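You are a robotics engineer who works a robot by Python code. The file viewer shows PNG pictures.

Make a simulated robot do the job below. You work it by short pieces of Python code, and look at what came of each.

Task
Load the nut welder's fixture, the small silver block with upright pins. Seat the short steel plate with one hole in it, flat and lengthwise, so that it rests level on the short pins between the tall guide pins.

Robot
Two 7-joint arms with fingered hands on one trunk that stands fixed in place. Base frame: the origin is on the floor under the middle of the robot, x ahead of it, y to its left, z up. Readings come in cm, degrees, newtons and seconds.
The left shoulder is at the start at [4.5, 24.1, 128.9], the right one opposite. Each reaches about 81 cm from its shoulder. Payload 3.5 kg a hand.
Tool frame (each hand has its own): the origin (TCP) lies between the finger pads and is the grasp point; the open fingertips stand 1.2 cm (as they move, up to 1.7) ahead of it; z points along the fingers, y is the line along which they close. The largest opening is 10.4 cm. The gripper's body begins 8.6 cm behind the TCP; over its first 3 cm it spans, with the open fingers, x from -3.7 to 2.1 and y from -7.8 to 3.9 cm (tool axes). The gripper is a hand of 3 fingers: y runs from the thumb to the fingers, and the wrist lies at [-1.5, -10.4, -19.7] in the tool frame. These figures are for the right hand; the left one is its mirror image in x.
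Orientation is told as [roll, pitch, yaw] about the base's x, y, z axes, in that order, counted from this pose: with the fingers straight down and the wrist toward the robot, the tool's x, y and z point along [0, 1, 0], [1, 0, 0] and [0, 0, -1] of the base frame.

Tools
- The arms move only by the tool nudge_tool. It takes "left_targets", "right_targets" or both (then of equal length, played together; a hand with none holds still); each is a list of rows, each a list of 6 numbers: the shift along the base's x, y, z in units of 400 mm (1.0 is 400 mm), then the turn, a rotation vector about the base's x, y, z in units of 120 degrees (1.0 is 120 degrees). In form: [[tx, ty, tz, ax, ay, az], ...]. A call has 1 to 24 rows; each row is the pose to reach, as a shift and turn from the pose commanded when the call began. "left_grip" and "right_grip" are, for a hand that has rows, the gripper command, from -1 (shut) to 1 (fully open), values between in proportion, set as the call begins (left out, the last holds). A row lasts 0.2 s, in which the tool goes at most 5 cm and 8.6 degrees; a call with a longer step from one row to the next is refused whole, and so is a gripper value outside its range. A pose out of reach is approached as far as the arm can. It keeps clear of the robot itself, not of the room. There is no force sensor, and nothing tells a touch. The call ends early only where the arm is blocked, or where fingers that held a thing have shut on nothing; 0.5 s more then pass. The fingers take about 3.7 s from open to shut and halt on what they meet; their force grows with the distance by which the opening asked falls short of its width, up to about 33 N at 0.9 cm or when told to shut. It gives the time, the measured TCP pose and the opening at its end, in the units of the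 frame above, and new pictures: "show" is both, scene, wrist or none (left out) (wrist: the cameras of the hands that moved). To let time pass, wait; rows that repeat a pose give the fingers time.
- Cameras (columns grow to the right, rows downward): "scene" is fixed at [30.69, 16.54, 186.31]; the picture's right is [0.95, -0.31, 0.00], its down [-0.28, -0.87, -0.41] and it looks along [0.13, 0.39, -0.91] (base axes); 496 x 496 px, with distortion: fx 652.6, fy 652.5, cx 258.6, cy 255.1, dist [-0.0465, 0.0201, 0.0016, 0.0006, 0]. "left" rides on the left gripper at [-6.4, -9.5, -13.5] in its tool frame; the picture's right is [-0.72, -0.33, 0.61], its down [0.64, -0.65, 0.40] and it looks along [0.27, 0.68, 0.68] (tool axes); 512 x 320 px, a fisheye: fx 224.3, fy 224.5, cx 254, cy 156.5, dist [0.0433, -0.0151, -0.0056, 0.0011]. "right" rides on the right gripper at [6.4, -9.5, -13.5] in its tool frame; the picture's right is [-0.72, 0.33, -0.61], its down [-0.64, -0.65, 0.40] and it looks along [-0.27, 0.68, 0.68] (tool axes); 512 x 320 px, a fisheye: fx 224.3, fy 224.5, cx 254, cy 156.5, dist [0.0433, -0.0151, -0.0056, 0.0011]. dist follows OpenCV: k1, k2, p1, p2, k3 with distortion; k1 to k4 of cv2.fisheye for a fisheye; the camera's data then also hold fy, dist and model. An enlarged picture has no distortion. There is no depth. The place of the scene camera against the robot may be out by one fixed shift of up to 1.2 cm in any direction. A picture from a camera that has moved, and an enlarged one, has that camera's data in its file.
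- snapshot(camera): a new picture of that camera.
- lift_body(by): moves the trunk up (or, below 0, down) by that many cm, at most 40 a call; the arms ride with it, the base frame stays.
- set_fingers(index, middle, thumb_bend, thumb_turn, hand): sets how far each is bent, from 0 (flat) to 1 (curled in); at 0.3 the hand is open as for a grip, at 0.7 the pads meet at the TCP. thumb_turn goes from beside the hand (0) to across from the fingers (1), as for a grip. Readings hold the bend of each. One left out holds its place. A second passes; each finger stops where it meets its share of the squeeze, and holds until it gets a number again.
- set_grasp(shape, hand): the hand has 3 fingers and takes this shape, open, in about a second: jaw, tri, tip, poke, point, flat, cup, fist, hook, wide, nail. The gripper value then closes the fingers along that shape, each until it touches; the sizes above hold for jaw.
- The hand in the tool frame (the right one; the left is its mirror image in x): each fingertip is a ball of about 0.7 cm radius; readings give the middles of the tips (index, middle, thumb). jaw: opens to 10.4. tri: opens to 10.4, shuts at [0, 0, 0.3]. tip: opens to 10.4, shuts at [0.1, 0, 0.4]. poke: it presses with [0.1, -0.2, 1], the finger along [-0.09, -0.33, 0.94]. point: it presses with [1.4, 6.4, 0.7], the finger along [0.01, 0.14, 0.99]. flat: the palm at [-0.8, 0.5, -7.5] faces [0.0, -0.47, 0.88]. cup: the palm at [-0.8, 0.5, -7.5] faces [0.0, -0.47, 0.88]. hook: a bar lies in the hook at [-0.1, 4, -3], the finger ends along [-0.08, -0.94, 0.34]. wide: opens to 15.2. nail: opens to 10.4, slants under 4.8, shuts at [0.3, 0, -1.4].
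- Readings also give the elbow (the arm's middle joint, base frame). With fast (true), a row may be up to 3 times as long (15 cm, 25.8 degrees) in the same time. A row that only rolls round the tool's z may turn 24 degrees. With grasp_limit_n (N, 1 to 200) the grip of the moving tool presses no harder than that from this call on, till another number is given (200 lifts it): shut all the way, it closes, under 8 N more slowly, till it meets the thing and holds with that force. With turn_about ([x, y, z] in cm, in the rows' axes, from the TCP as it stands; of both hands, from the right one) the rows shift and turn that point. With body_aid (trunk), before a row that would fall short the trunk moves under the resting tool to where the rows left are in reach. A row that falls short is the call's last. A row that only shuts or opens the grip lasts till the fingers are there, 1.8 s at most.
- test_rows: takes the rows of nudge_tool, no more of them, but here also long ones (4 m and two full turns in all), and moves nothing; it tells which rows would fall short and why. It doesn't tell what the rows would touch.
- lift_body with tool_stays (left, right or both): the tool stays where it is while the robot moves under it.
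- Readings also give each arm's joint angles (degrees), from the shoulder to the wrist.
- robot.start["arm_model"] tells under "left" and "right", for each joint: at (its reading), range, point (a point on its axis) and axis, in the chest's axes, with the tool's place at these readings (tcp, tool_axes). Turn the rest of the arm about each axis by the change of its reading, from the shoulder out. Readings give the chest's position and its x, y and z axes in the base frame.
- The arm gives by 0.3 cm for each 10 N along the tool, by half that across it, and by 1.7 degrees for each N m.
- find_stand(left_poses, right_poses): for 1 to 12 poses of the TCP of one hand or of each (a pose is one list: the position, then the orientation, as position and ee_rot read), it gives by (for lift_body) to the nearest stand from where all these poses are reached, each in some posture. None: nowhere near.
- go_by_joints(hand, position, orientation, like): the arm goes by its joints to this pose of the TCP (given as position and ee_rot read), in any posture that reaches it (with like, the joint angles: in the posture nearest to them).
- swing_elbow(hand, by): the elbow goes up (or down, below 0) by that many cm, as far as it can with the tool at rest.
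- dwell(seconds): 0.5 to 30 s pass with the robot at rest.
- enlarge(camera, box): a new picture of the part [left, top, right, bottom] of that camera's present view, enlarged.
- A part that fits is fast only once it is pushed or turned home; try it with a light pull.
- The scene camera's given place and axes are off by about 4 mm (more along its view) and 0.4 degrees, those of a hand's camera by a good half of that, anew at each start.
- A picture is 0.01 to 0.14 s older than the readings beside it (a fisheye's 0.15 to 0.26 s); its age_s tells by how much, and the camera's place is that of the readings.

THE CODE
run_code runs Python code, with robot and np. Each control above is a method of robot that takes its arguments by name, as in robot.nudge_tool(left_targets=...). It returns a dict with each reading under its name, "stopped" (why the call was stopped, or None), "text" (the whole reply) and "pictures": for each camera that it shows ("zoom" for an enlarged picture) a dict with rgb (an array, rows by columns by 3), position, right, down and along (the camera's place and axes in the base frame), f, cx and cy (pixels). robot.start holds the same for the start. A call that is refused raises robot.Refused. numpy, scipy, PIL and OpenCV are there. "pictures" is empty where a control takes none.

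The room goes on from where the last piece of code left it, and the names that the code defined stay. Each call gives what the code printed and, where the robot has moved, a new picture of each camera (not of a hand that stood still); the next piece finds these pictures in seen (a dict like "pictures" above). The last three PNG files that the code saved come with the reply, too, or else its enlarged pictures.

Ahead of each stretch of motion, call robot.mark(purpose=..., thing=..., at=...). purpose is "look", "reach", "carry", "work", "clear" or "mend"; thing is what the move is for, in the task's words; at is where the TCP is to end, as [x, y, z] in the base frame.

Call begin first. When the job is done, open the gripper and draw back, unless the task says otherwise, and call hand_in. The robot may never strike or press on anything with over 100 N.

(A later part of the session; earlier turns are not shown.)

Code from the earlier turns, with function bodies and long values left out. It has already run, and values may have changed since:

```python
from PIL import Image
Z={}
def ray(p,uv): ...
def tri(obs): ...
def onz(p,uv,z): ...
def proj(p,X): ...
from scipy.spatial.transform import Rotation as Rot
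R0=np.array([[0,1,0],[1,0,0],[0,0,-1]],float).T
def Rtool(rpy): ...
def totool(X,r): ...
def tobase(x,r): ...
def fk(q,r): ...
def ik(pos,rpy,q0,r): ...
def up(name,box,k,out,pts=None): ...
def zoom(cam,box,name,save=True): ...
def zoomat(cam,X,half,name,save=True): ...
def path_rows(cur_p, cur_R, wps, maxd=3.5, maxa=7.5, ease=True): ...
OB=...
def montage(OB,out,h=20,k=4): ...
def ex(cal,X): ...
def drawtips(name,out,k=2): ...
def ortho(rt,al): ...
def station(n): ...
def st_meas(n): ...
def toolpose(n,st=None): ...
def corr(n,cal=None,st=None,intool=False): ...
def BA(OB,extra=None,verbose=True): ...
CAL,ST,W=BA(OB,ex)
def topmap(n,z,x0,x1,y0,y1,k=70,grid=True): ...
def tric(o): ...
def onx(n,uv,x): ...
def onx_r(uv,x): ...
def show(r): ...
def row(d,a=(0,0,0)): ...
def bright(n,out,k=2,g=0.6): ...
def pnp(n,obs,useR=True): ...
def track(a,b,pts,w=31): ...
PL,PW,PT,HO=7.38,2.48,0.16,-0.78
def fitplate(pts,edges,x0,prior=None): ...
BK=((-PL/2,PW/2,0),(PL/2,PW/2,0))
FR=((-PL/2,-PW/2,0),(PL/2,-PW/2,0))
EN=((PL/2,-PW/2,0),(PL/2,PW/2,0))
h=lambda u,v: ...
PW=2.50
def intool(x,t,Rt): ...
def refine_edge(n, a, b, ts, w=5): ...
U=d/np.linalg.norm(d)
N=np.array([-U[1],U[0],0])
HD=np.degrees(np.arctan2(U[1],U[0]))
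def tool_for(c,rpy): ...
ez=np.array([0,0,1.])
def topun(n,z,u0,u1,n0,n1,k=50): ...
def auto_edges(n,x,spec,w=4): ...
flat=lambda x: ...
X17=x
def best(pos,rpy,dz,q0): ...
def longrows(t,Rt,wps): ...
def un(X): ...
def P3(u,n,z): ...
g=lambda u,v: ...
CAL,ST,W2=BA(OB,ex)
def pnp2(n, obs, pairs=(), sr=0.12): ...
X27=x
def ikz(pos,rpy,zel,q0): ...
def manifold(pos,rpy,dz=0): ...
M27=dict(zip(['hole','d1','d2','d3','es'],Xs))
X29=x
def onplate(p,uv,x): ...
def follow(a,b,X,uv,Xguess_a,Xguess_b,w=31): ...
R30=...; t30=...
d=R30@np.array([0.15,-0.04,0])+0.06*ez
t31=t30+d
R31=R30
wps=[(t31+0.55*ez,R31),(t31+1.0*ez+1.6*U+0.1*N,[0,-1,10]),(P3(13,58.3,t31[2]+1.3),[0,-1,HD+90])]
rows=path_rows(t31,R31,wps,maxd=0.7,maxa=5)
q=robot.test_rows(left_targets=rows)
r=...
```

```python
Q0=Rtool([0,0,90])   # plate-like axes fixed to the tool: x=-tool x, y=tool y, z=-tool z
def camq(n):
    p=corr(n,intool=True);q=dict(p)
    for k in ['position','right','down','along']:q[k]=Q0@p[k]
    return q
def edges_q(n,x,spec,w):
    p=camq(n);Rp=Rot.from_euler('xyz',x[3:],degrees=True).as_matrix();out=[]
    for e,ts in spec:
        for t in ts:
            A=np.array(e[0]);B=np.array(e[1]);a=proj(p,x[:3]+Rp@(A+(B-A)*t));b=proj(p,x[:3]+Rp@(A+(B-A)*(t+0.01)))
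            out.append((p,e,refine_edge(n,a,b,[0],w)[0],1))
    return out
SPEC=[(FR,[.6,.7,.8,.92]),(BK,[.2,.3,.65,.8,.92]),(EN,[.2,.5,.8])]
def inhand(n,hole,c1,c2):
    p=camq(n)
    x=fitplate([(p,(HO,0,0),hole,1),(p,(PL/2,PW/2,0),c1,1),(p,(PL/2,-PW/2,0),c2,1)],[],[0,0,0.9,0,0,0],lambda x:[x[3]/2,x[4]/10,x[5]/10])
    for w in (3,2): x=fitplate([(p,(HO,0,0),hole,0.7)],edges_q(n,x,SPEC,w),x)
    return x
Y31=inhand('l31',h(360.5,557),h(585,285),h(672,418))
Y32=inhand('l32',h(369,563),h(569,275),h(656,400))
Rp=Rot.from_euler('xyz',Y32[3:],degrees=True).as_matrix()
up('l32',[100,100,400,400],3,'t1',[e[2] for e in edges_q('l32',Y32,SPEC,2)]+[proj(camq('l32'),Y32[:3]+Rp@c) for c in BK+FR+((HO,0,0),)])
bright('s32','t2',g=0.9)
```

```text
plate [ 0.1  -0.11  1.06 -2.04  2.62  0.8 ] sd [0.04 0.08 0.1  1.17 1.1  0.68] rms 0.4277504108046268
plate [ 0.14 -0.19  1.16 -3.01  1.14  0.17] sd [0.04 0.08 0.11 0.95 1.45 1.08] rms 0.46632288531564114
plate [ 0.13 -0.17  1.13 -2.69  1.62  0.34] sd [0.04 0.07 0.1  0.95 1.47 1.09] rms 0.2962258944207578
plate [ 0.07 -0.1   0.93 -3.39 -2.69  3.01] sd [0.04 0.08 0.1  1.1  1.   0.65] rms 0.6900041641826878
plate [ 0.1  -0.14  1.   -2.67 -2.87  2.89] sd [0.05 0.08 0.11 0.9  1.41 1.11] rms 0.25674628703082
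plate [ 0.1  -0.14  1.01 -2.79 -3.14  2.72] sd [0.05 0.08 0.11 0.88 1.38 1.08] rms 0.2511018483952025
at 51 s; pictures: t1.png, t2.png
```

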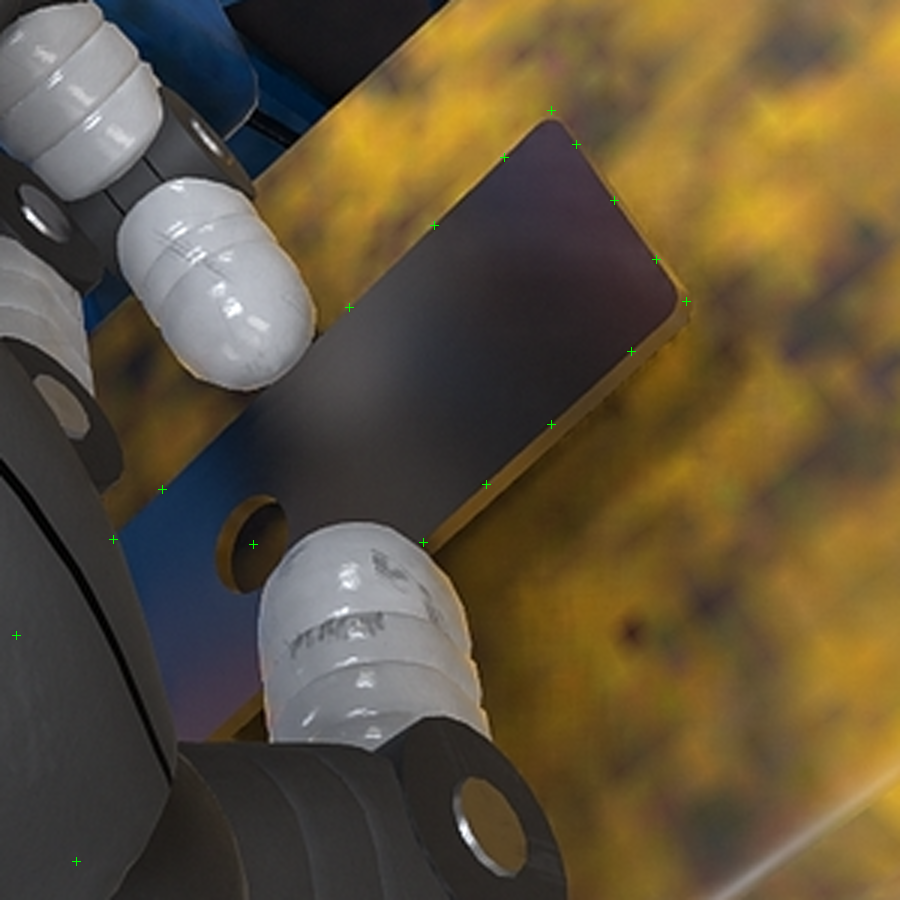

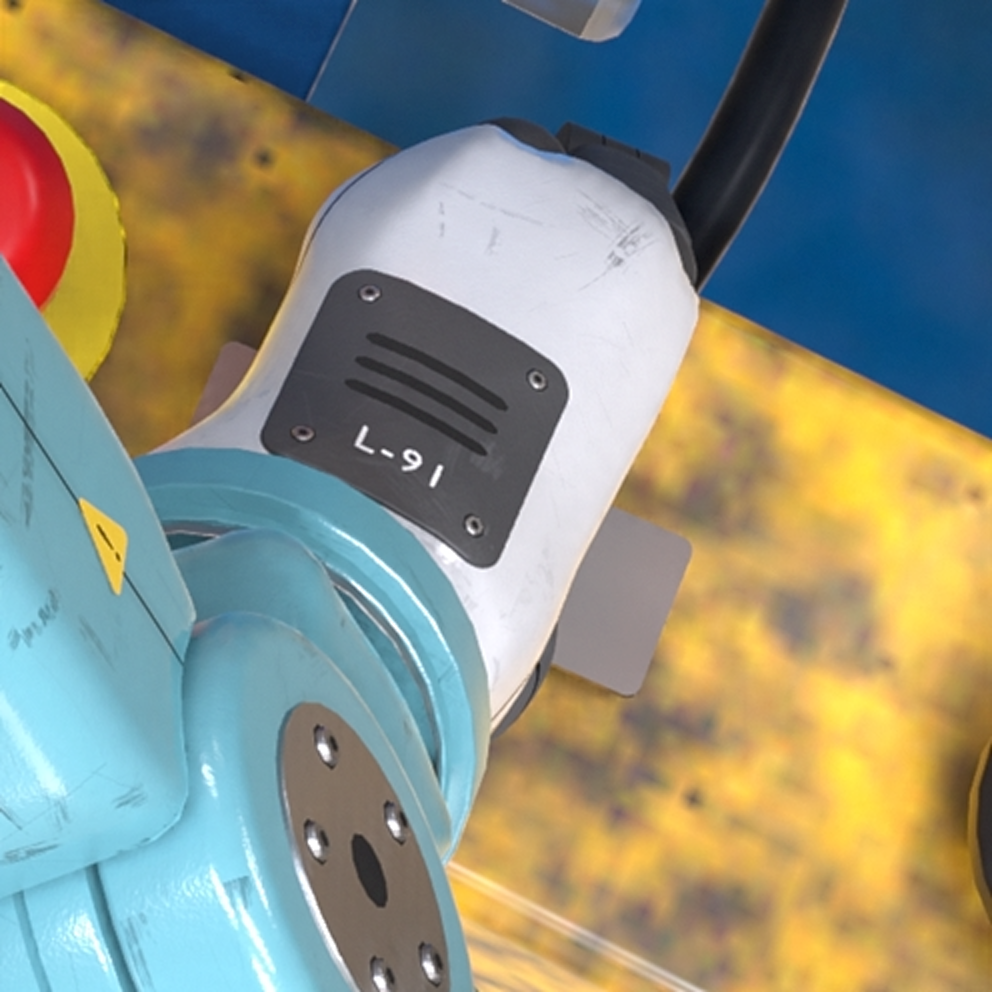

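```python
t32,R32=toolpose('l32')
robot.mark(purpose='carry',thing='short steel plate with one hole',at=[float(a) for a in t32+2.8*ez])
r=robot.nudge_tool(left_targets=[row([0,0,z]) for z in [0.3,0.9,1.7,2.4,2.8]]);show(r)
zoom('left',[190,110,350,270],'l33',False)
zoom('left',[225,155,285,215],'l33_tip',False)
def cmp(a,b,out): Image.fromarray(np.hstack([Z[a]['rgb'],Z[b]['rgb']])).save(out+'.png')
cmp('l32_tip','l33_tip','t1');cmp('l32','l33','t2')
def refit(n,x):
    for w in (4,2):
        E=edges_q(n,x,SPEC,w);x0=x.copy();x=fitplate([],E,x,lambda y:[(y[1]-Y32[1])/0.01,(y[3]-Y32[3])/1])
    return x
refit('l32',Y32);Y33=refit('l33',Y32)
```

```text
stopped None
time 52.1
left_position [50.3, 31.9, 83.4]
left_ee_rot [0.2, -1.4, 44.8]
left_width 1.92
left_bend [0.72, 0.99, 0.5, 1.0]
left_fingertips [[-0.26, 1.7, -1.38], [0.93, -0.27, -5.55], [-0.3, -1.81, -1.45]]
left_joint angles [-44.4, 130.9, 38.6, 125.7, 56.1, -76.6, 126.2]
plate [ 0.11 -0.14  1.02 -2.87 -3.08  2.59] sd [0.03 0.01 0.02 0.55 1.49 1.19] rms 0.12401440871479322
plate [ 0.1  -0.14  1.02 -2.84 -3.04  2.64] sd [0.03 0.01 0.02 0.55 1.49 1.19] rms 0.10945277343616625
plate [ 0.16 -0.14  1.05 -3.39 -5.01  0.85] sd [0.03 0.01 0.02 0.54 1.48 1.19] rms 0.4764018674537874
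plate [ 0.16 -0.14  1.04 -3.35 -4.96  0.92] sd [0.03 0.01 0.02 0.53 1.47 1.18] rms 0.488731398852352
at 52 s; pictures: scene, left, t1.png, t2.png
```

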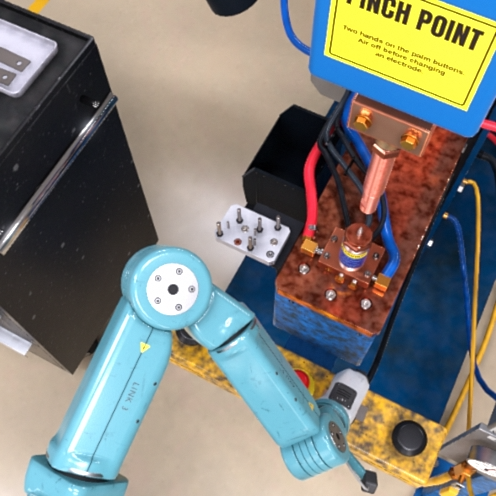

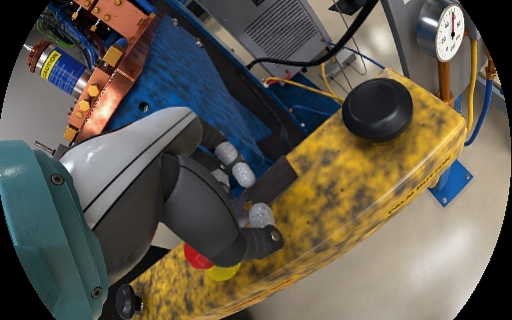

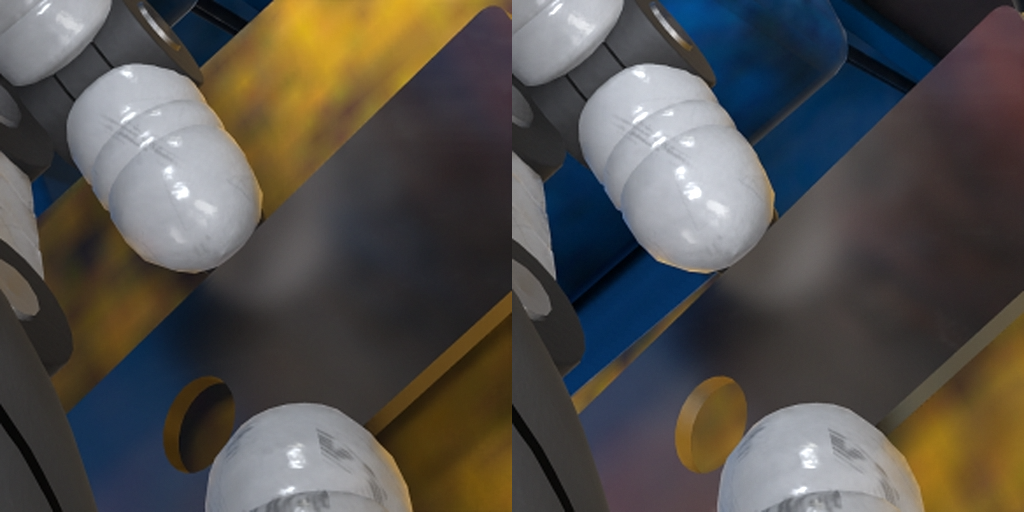

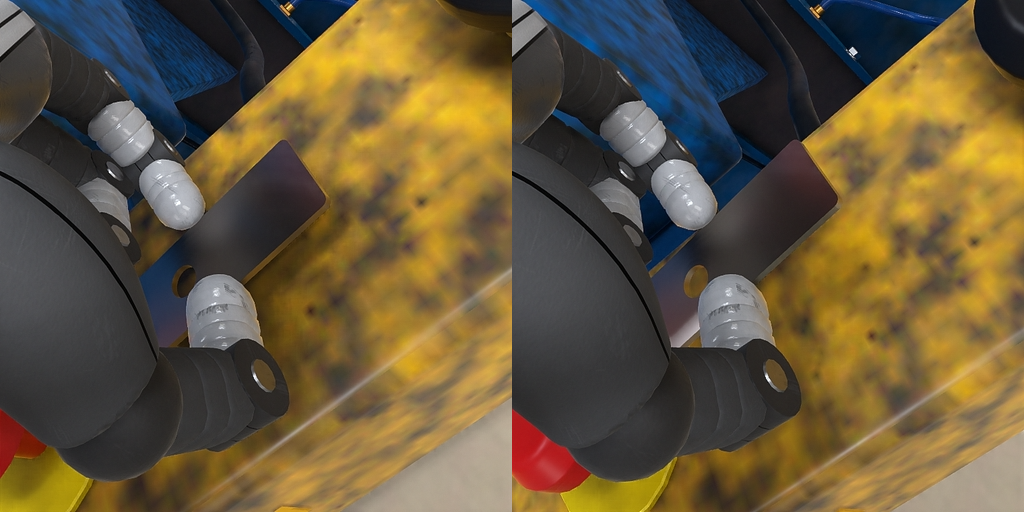

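```python
def smooth_rows(cur_p,cur_R,wps,n,ramp=3):
    from scipy.interpolate import CubicSpline,PchipInterpolator
    P=[np.zeros(6)]
    for p,rpy in wps:
        Rm=Rtool(rpy) if np.shape(rpy)==(3,) else rpy
        P.append(np.r_[un(np.array(p)-cur_p),np.degrees(Rot.from_matrix(Rm@cur_R.T).as_rotvec())])
    P=np.array(P);t=np.r_[0,np.cumsum(np.linalg.norm(np.diff(P[:,:3],axis=0),axis=1))]
    f=PchipInterpolator(t,P);tt=np.linspace(0,t[-1],500);Q=f(tt);L=np.r_[0,np.cumsum(np.linalg.norm(np.diff(Q[:,:3],axis=0),axis=1))]
    v=np.minimum(1,np.minimum(np.arange(1,n+1),np.arange(n,0,-1))/(ramp+0.5));s=np.cumsum(v)/v.sum()*L[-1]
    print('length',L[-1],'max step',L[-1]/v.sum())
    return [row(P3(*q[:3]),q[3:]) for q in f(np.interp(s,L,tt))]
t33,R33=toolpose('l33')
Rq=Rot.from_euler('xyz',Y32[3:],degrees=True).as_matrix();cT=Q0.T@Y32[:3];RT=Q0.T@Rq
_,Rf=tool_for([0,0,0],[0,0,HD]);print(Rot.from_matrix(Rf@R0.T).as_euler('xyz',degrees=True))
wps=[(P3(10.5,58.3,91),R33),(P3(6.5,59.5,97.5),R33),(P3(2.0,64,100.3),Rf),(P3(-1.2,68.3,101.3),Rf)]
rows=smooth_rows(t33,R33,wps,24)
q=robot.test_rows(left_targets=rows);print(q['text'])
if 'every row is in reach' in q['text']:
    robot.mark(purpose='carry',thing='short steel plate with one hole',at=[float(a) for a in wps[-1][0]])
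    r=robot.nudge_tool(left_targets=rows);show(r)
    zoomat('scene',wps[-1][0]+ez,45,'s34',False);bright('s34','t3',g=0.9)
    zoom('left',[190,110,350,270],'l34',False);bright('l34','t2',g=0.8)
    zoom('left',[225,155,285,215],'l34_tip',False);cmp('l33_tip','l34_tip','t1')
```

```text
[ 3.27 -2.64 42.08]
length 28.186725119170642 max step 1.3153805055612966
every row is in reach
left fingertips at the last pose, as now bent (base frame): [[49.2, 49.9, 102.6], [47.0, 49.1, 106.8], [46.6, 47.5, 102.6]]
stopped None
time 57.4
left_position [47.92, 49.11, 101.14]
left_ee_rot [3.4, -2.8, 42.5]
left_width 1.83
left_bend [0.73, 0.99, 0.5, 1.0]
left_fingertips [[-0.33, 1.63, -1.41], [0.93, -0.27, -5.55], [-0.18, -1.92, -1.49]]
left_joint angles [-2.7, 99.3, 34.4, 116.0, 67.1, -91.6, 68.5]
at 57 s; pictures: scene, left, t3.png, t2.png, t1.png
```

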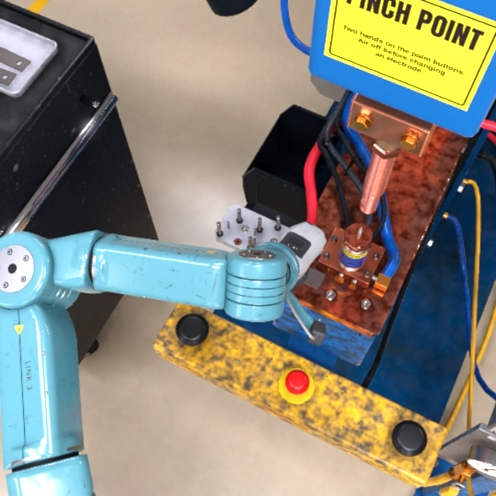

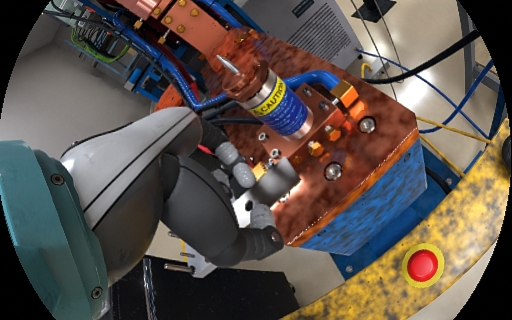

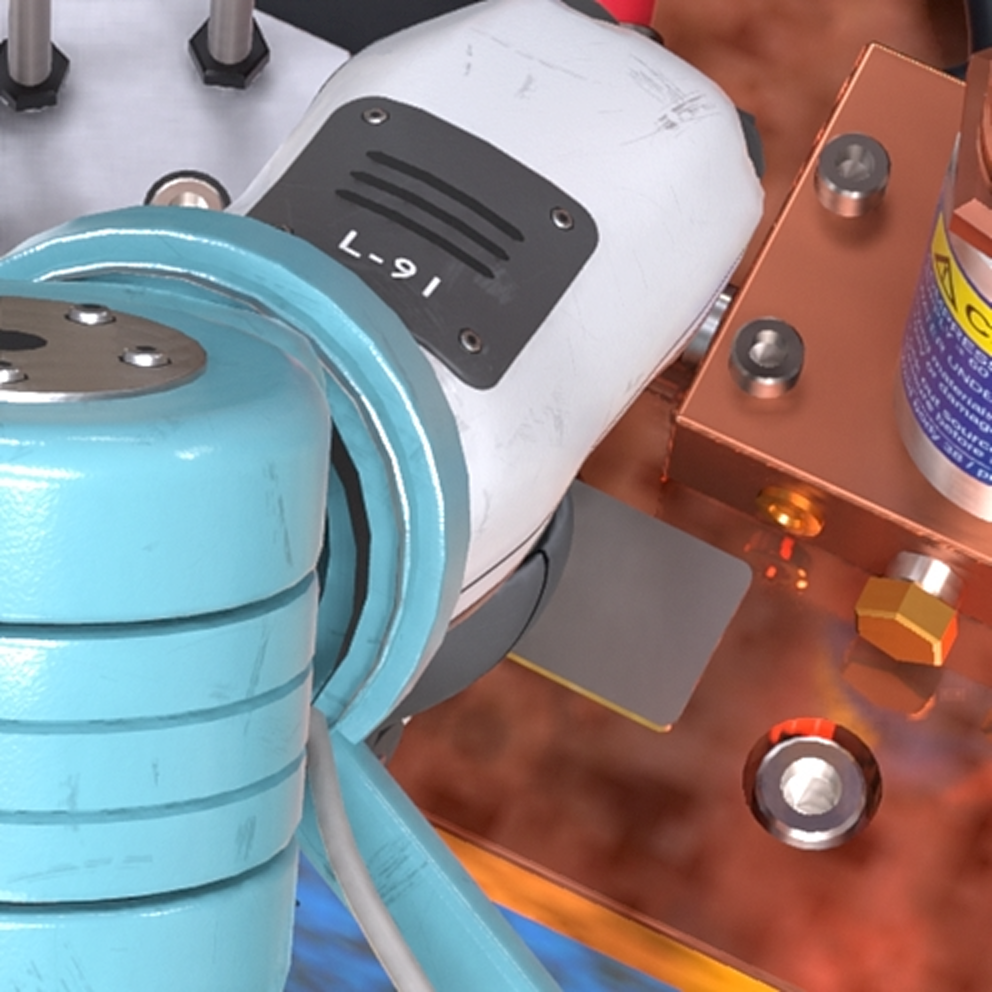

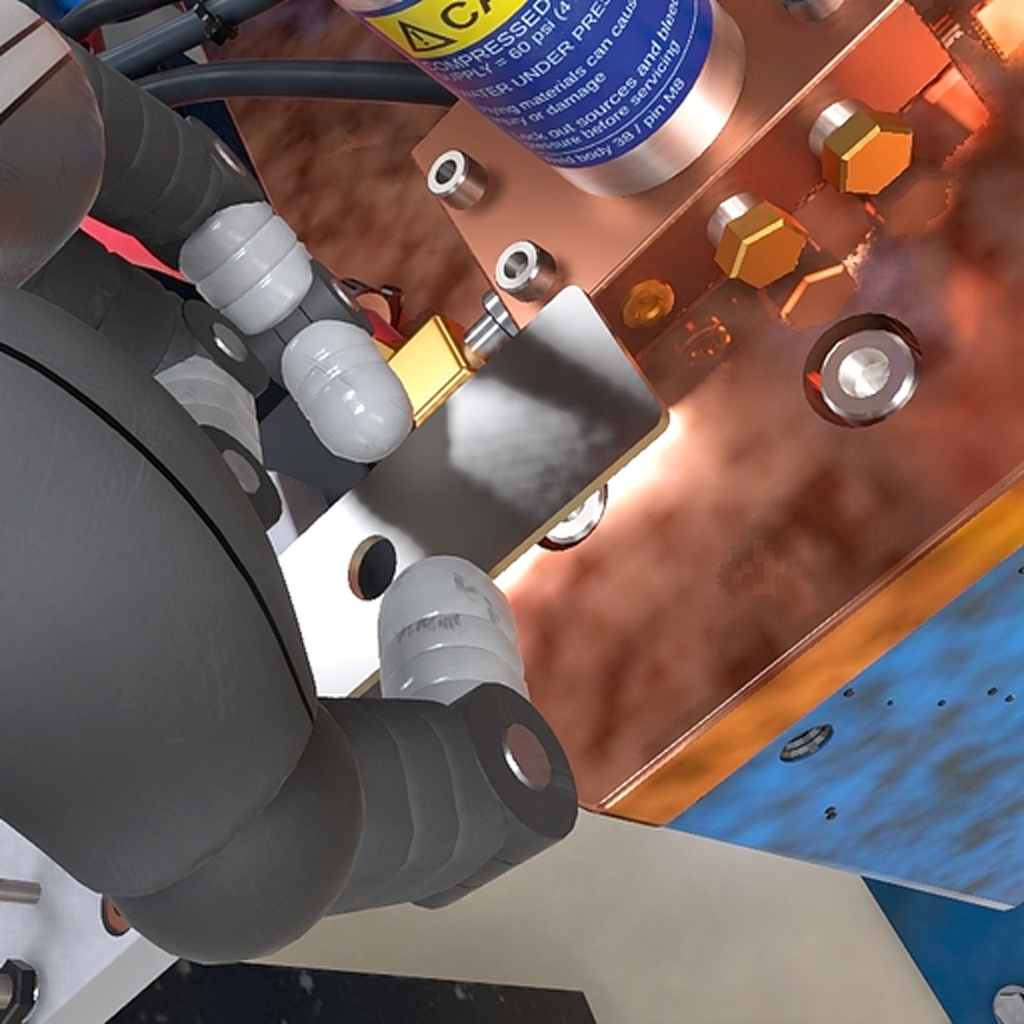

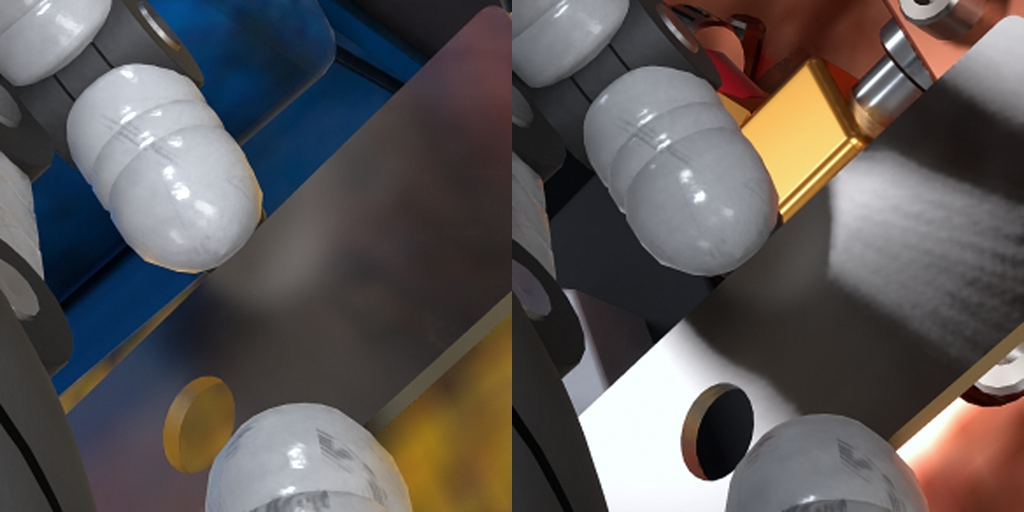

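```python
zoom('left',[190,110,350,270],'l34b',False);zoomat('scene',wps[-1][0]+ez,45,'s34b',False)
L=[('bolt_rear',h(449,172)),('bolt_blk',h(517,264)),('sock',h(648,304)),('boltM',h(865,373))]
dd=track('l34','l34b',[uv for _,uv in L]);print(dd)
t34,R34=pnp('l34b',[('l34b',W[k],np.array(uv)+d_) for (k,uv),d_ in zip(L,dd)])
p=corr('l34b');ps=corr('s34b')
x=fitplate([(p,(HO,0,0),h(372,567),1),(p,(PL/2,PW/2,0),h(576,280),1),(p,(PL/2,-PW/2,0),h(666,413),1),(ps,(PL/2,PW/2,0),h(757,569),1),(ps,(PL/2,-PW/2,0),h(671,731),1)],[],np.r_[t34+ez,0,0,HD])
for w in (3,2):
    ED=auto_edges('l34b',x,[(FR,[.6,.7,.8,.92]),(BK,[.2,.3,.85,.92]),(EN,[.2,.5,.8])],w)+auto_edges('s34b',x,[(BK,[.72,.82,.93]),(EN,[.2,.5,.8]),(FR,[.75,.85,.93])],w)
    x=fitplate([(p,(HO,0,0),h(372,567),0.7)],ED,x)
X34=x;cT,RT=intool(x,t34,R34);print(cT,Rot.from_matrix(Q0@RT).as_euler('xyz',degrees=True),un(x[:3]))
for k,uv in [('s2',(257.3,173.5)),('s3',(255.7,233.5))]: W[k]=onz(corr('s_fix6'),uv,W['s1'][2])
for k in ['A','B','C','D','E','s1','s2','s3']:print(k,un(W[k]))
for t in r['left_fingertips']:print(RT.T@(np.array(t)-cT))
for xx in [0.24,0.45]:
    m=onx('l34b',h(229,343),xx)+[0.95,0,0];print('mPIP',m,RT.T@(m-cT))
m=onx('l34b',h(239,471),0.15)+[0.8,0,0];print('mDIP',m,RT.T@(m-cT))
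print(R30.T@(tric([('l31',h(223,331)),('r31',h(712,474))])[0]-t31))
```

```text
[[-0.    0.  ]
 [-0.01 -0.01]
 [-0.   -0.  ]
 [-0.   -0.  ]]
pnp [ 47.83  49.06 101.35] [-0.02  0.04  0.1   0.01 -0.01 -0.  ] [-0.21 -0.34 -0.13  0.21  0.1  -0.2   0.05  0.25]
plate [ 47.73  48.74 102.31   0.43   0.34 -45.95] sd [0.02 0.04 0.05 1.07 0.73 0.43] rms 0.1821259247263444
plate [ 47.73  48.75 102.3    3.47   0.13 -46.19] sd [0.01 0.02 0.03 0.65 0.62 0.47] rms 0.21445584604099338
plate [ 47.74  48.76 102.3    3.47   0.15 -46.2 ] sd [0.01 0.02 0.03 0.65 0.62 0.47] rms 0.22593868540269296
[-0.11 -0.23 -0.97] [ 0.6  -3.13  1.3 ] [ -0.96  68.23 102.3 ]
A [-14.61  69.67 102.26]
B [-13.04  73.04 102.26]
C [ -9.61  73.06 102.26]
D [ -7.31  74.61 102.26]
E [ -9.44  69.68 102.26]
s1 [-14.02  71.27 100.31]
s2 [ -9.86  72.09 100.31]
s3 [ -9.14  70.6  100.31]
[0.28 1.86 0.41]
[-0.79  0.03  4.63]
[ 0.06 -1.69  0.53]
mPIP [ 1.19  2.47 -3.15] [-1.12  2.75  2.21]
mPIP [ 1.4   2.84 -2.82] [-1.34  3.12  1.89]
mDIP [ 0.95 -0.21 -3.94] [-0.9   0.07  3.02]
[ 0.04  2.57 -3.27]
at 57 s; pictures: 270_zoom.png, 272_zoom.png
```

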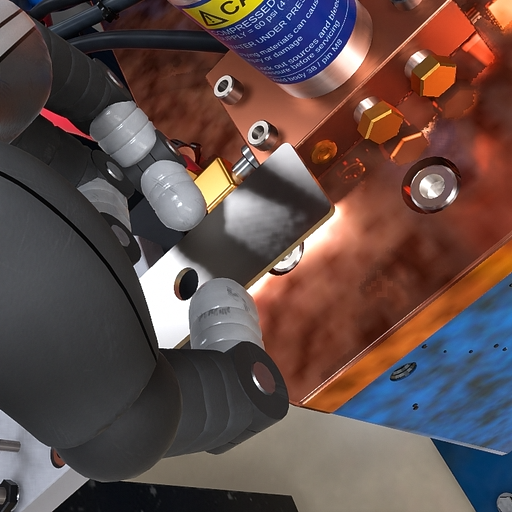

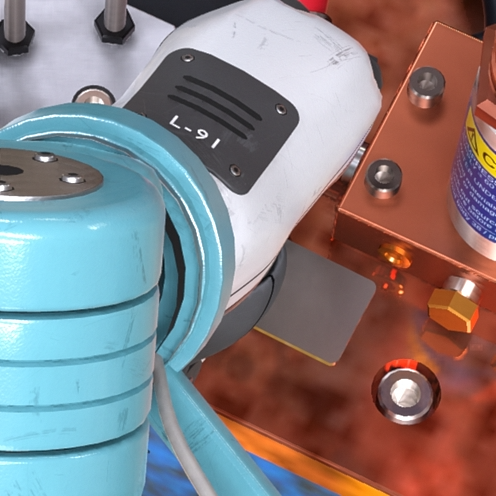

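```python
NM=np.mean([W[k]@N for k in 'ABCE']);UC=-11.35
AT=[2.0,0,HD]
wps=[tool_for(P3(-3.2,70.2,103.7),AT),tool_for(P3(-7,71.3,104.0),AT),tool_for(P3(-10.7,NM,103.8),AT),tool_for(P3(UC,NM,103.1),AT)]
rows=smooth_rows(t34,R34,wps,14)
q=robot.test_rows(left_targets=rows);print(q['text'])
if 'every row is in reach' in q['text']:
    robot.mark(purpose='carry',thing='short steel plate with one hole',at=[float(a) for a in wps[-1][0]])
    r=robot.nudge_tool(left_targets=rows+rows[-1:]);show(r)
    zoomat('scene',P3(UC,NM,102),41,'s35',False);bright('s35','t3',g=0.9)
    zoom('left',[225,155,285,215],'l35_tip',False);cmp('l34_tip','l35_tip','t1')
    zoom('left',[190,110,350,270],'l35',False);bright('l35','t2',g=0.8)
    print(wps[-1][0],toolpose('l35')[0])
```

```text
length 12.010272820104495 max step 1.0508988717591432
every row is in reach
left fingertips at the last pose, as now bent (base frame): [[44.0, 59.4, 103.4], [41.9, 58.8, 107.6], [41.4, 57.1, 103.3]]
stopped None
time 60.6
left_position [42.73, 58.68, 101.93]
left_ee_rot [3.3, -1.0, 43.5]
left_width 1.88
left_bend [0.72, 0.99, 0.5, 1.0]
left_fingertips [[-0.33, 1.63, -1.41], [0.93, -0.27, -5.55], [-0.25, -1.98, -1.47]]
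left_joint angles [3.8, 80.4, 44.8, 108.1, 57.5, -102.8, 41.7]
[ 42.71  58.63 102.14] [ 42.67  58.63 101.97]
at 61 s; pictures: scene, left, t3.png, t1.png, t2.png
```

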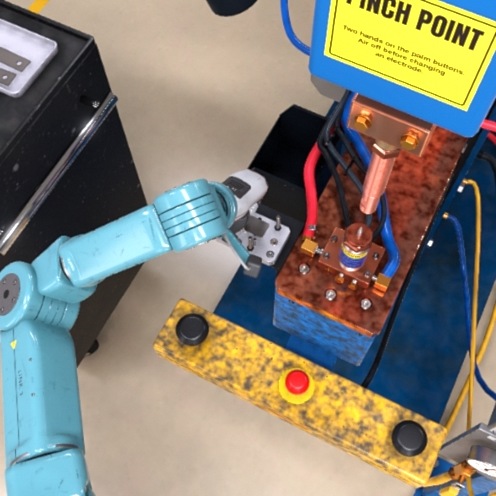

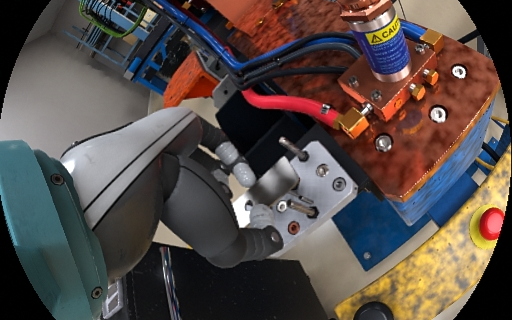

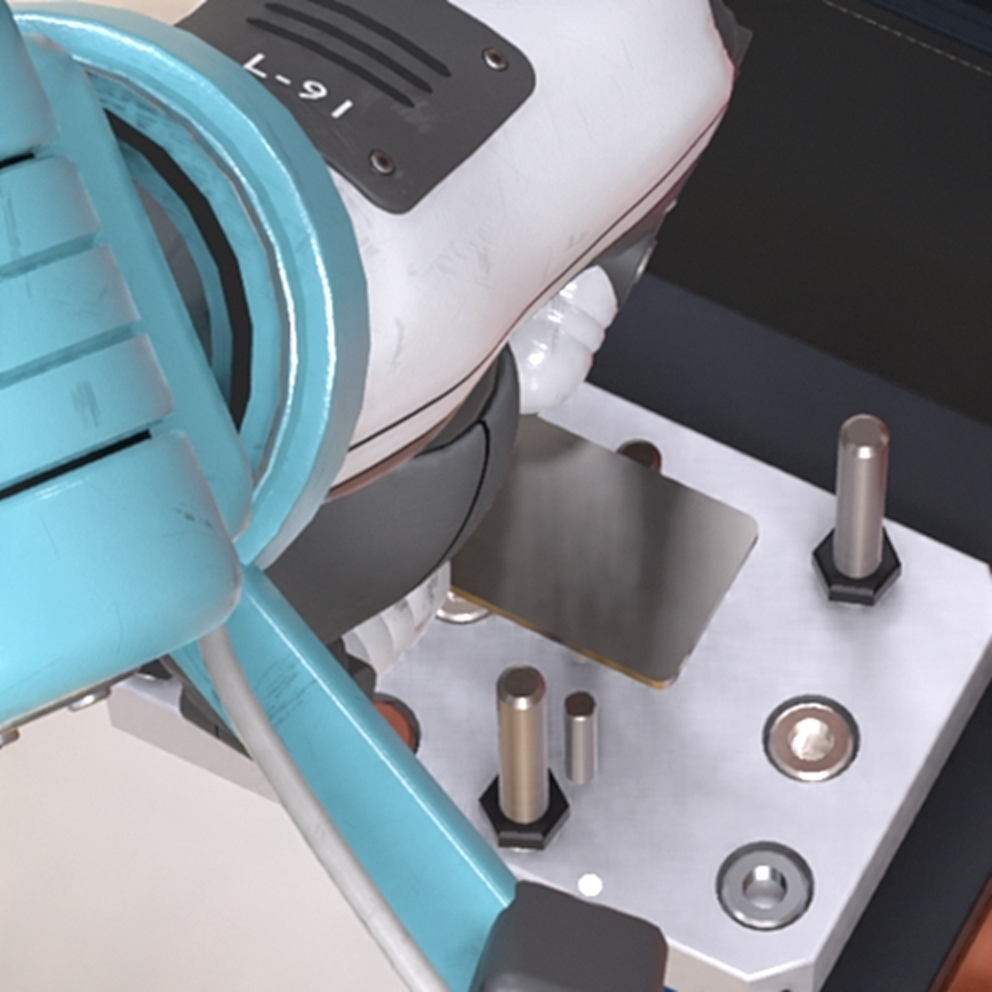

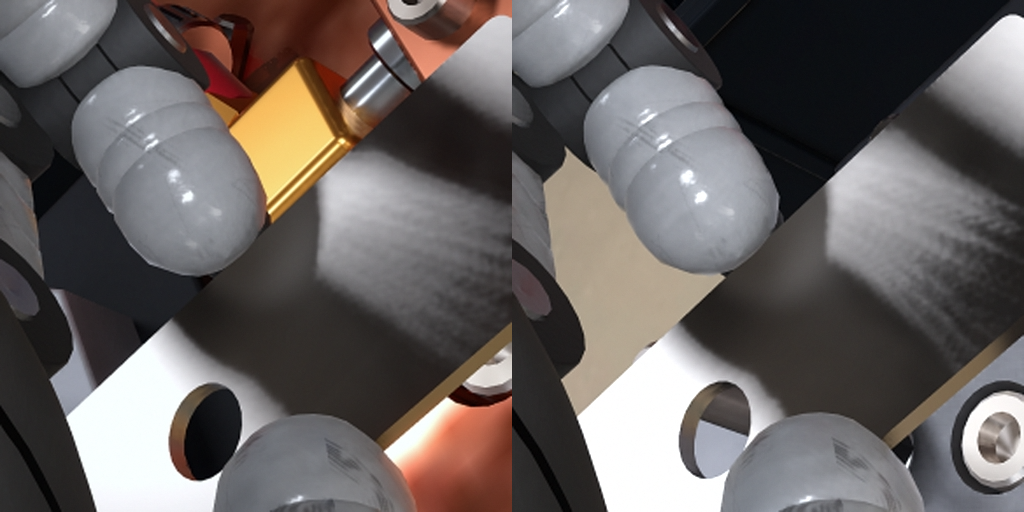

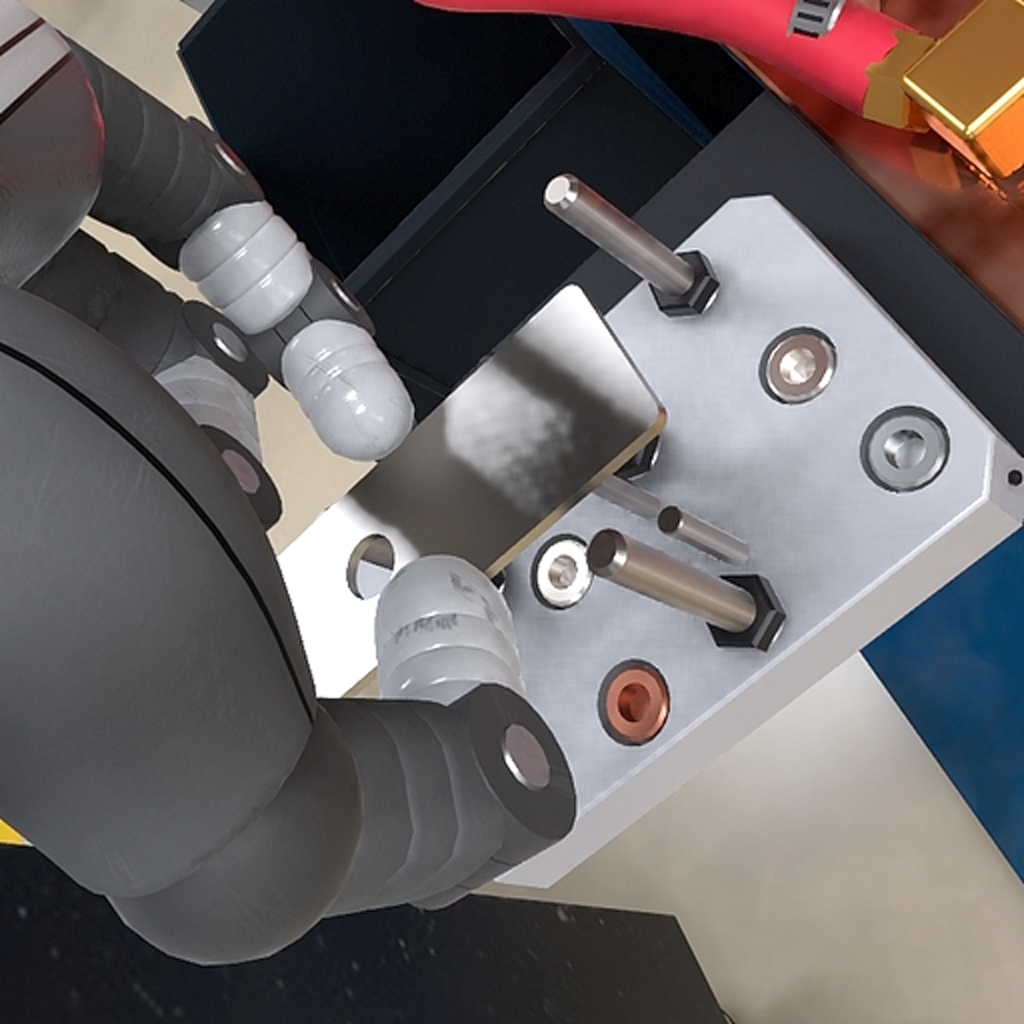

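```python
zoom('left',[190,110,350,270],'l35b',False);zoom('left',[255,125,355,225],'l35c',False);zoom('left',[225,145,310,230],'l35d',False);zoomat('scene',P3(UC,NM,102),41,'s35b',False)
LF={'D':h(558,188),'E':h(602,550),'s3':h(669,520),'w1':h(563,572),'w2':h(797,366),'g':h(904,449),'red':h(633,702),'dot':h(1015,477)}
print(track('l35','l35b',list(LF.values())))
OB['s3']=[('s_fix6',(255.7,233.5))]
for k,uv in LF.items():OB[k].append(('l35b',uv))
montage({'a':[('l35b',LF[k]) for k in ['D','E','s3','w1']],'b':[('l35b',LF[k]) for k in ['w2','g','red','dot']],'c':[OB[k][0] for k in 'ABCE']},'m1',h=22,k=5)
CAL,ST2,W2=BA(OB,ex,verbose=False);W.update(W2);ST.update(ST2);print(CAL)
for k in ['A','B','C','D','E','s1','s3']:print(k,un(W[k]))
for k,uv in LF.items():print(k,proj(corr('l35b'),W[k])-uv)
t35,R35=toolpose('l35b');print(t35)
x=np.r_[t35+R35@cT,Rot.from_matrix(R35@RT).as_euler('xyz',degrees=True)];print('from in-hand',un(x[:3]),x[3:])
Rp=R35@RT
up('l35d',[0,0,512,512],2,'t1',[proj(corr('l35d'),x[:3]+Rp@c) for c in BK+FR+((HO,0,0),)]+[proj(corr('l35d'),W[k]) for k in 'BCE'])
up('s35b',[200,180,450,430],4,'t2',[proj(corr('s35b'),x[:3]+Rp@c) for c in BK+FR+((1,PW/2,0),(1,-PW/2,0))]+[proj(corr('s35b'),W[k]) for k in 'CDE'])
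```

```text
[[ 0.02  0.01]
 [-0.03  0.01]
 [ 0.   -0.02]
 [-0.01 -0.  ]
 [ 0.01  0.02]
 [ 0.02  0.01]
 [ 0.02 -0.01]
 [-0.21  0.01]]
{'left': array([ 0.02, -0.08,  0.03,  0.12, -0.08, -0.19]), 'right': array([0.11, 0.2 , 0.05, 0.01, 0.17, 0.24]), 'scene': array([ 0.77, -0.38, -0.82, -0.08, -0.04, -0.01])}
A [-14.62  69.67 102.28]
B [-13.04  73.04 102.28]
C [ -9.61  73.05 102.28]
D [ -7.3   74.61 102.28]
E [ -9.44  69.67 102.28]
s1 [-14.02  71.26 100.34]
s3 [ -9.18  70.64 100.21]
D [-0.08  0.36]
E [-0.08 -0.21]
s3 [ 0.06 -0.12]
w1 [-0.15 -0.12]
w2 [ 0.27 -0.34]
g [ 0.1  -0.22]
red [0.06 0.25]
dot [-0.14  0.42]
[ 42.66  58.61 101.96]
from in-hand [-11.37  71.33 102.92] [  1.63   0.12 -45.24]
at 61 s; pictures: m1.png, t1.png, t2.png
```

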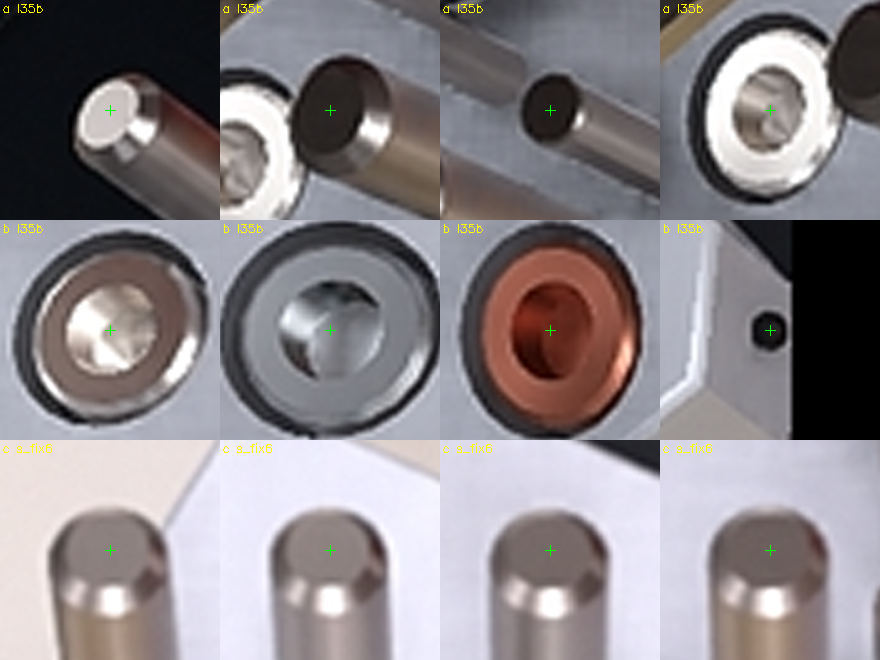

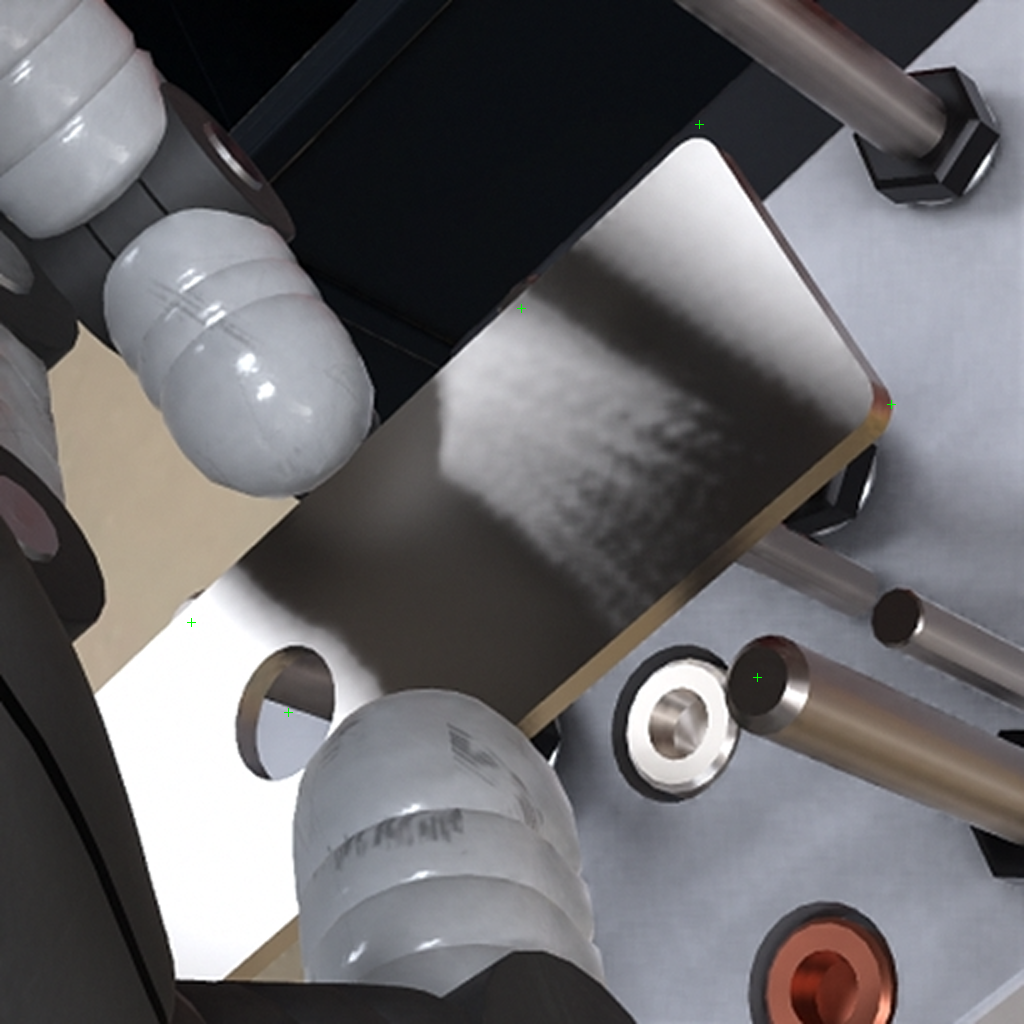

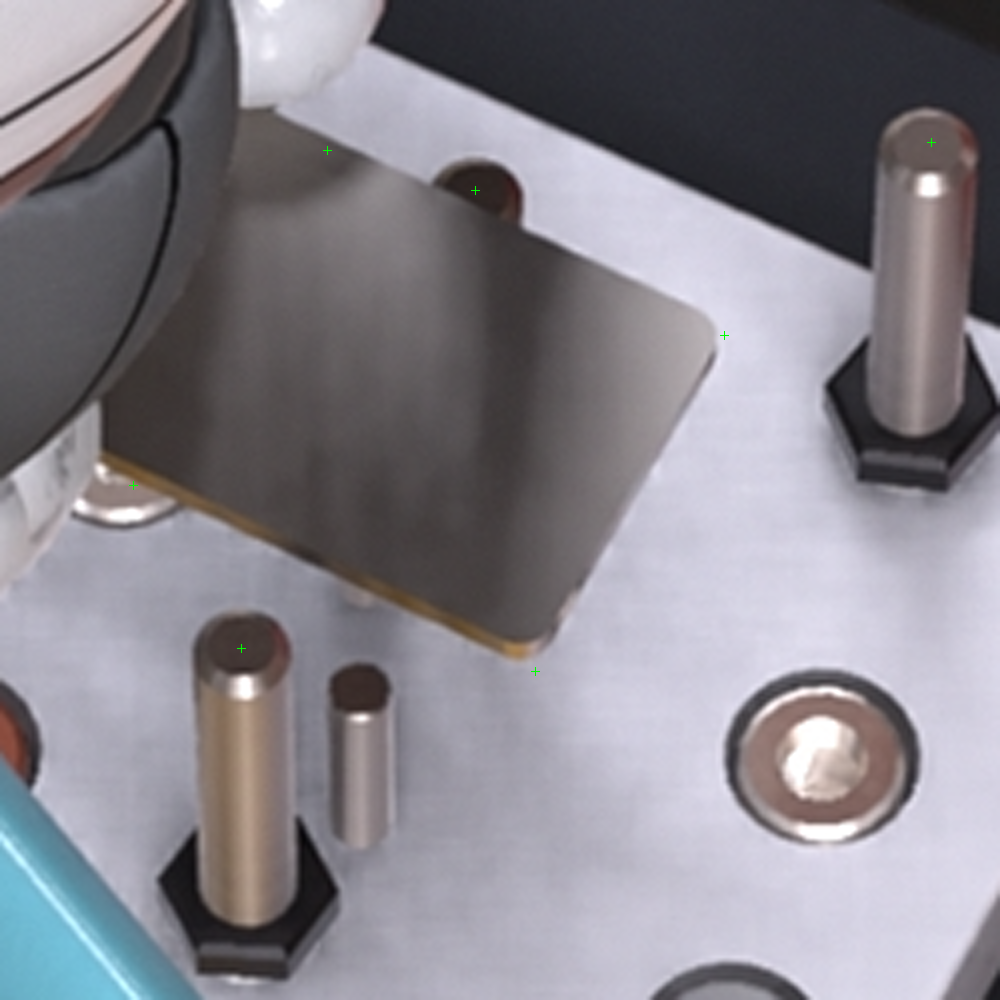

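```python
g=lambda u,v:(200+(u+.5)/4-.5,180+(v+.5)/4-.5)
ps=corr('s35b');p=corr('l35d')
x0=x.copy()
for PW in [2.47,2.50,2.53]:
    BK=((-PL/2,PW/2,0),(PL/2,PW/2,0));FR=((-PL/2,-PW/2,0),(PL/2,-PW/2,0));EN=((PL/2,-PW/2,0),(PL/2,PW/2,0));SE=((-PL/2,-PW/2,0),(-PL/2,PW/2,0))
    x=x0.copy()
    man=[(ps,FR,g(120,454),0.7),(ps,FR,g(480,629),0.7)]
    for w in (3,2):
        ED=auto_edges('l35d',x,[(FR,[.2,.6,.7,.8,.92]),(BK,[.12,.18,.33,.38,.62,.85,.92]),(EN,[.2,.5,.8])],w)+auto_edges('s35b',x,[(BK,[.62,.68,.85,.93]),(EN,[.3,.5,.7])],w)+man
        x=fitplate([(p,(HO,0,0),h(285.5,713),0.5)],ED,x)
    print(PW,un(x[:3]),intool(x,t35,R35)[0])
# width from the steep scene view on the bar and on the platen
for n,xx in [('s27',X29),('s18',X17)]:
    a=[onplate(corr(n),e[2],xx)[1] for e in auto_edges(n,xx,[(BK,[.1,.3,.5,.7,.9] if n=='s27' else [.03,.05])],3)];b=[onplate(corr(n),e[2],xx)[1] for e in auto_edges(n,xx,[(FR,[.3,.5,.7,.9])],2)]
    print(n,np.round(a,2),np.round(b,2))
a=[onz(corr('s_fix6'),(u,110),101.2) for u in (151.2,174.8)];print('pin dia',np.linalg.norm(a[0]-a[1]))
```

```text
plate [ 42.62  58.43 102.81   1.2    1.47 -44.01] sd [0.01 0.02 0.02 0.3  0.36 0.27] rms 1.2325808412755932
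plate [ 42.63  58.46 102.79   1.43   1.88 -43.7 ] sd [0.01 0.02 0.02 0.3  0.37 0.28] rms 1.083807693462335
2.47 [-11.45  71.44 102.79] [-0.04 -0.12 -0.84]
plate [ 42.62  58.45 102.8    0.72   1.79 -43.88] sd [0.01 0.02 0.02 0.29 0.37 0.27] rms 1.2612484843741116
plate [ 42.63  58.47 102.78   0.82   2.2  -43.59] sd [0.01 0.02 0.02 0.3  0.38 0.28] rms 1.0617037644517526
2.5 [-11.45  71.45 102.78] [-0.03 -0.11 -0.83]
plate [ 42.63  58.48 102.76   1.03   2.33 -43.76] sd [0.01 0.02 0.02 0.3  0.38 0.27] rms 1.6581305390715455
plate [ 42.63  58.48 102.76   0.37   2.31 -43.62] sd [0.01 0.02 0.02 0.29 0.38 0.28] rms 1.1407372033523455
2.53 [-11.46  71.45 102.76] [-0.03 -0.1  -0.81]
s27 [1.23 1.23 1.24 1.24 1.24] [-1.24 -1.24 -1.24 -1.24]
s18 [1.31 1.31] [-1.26 -1.27 -1.27 -1.25]
pin dia 0.5862256867338012
at 61 s; pictures: none, as the robot has not moved
```

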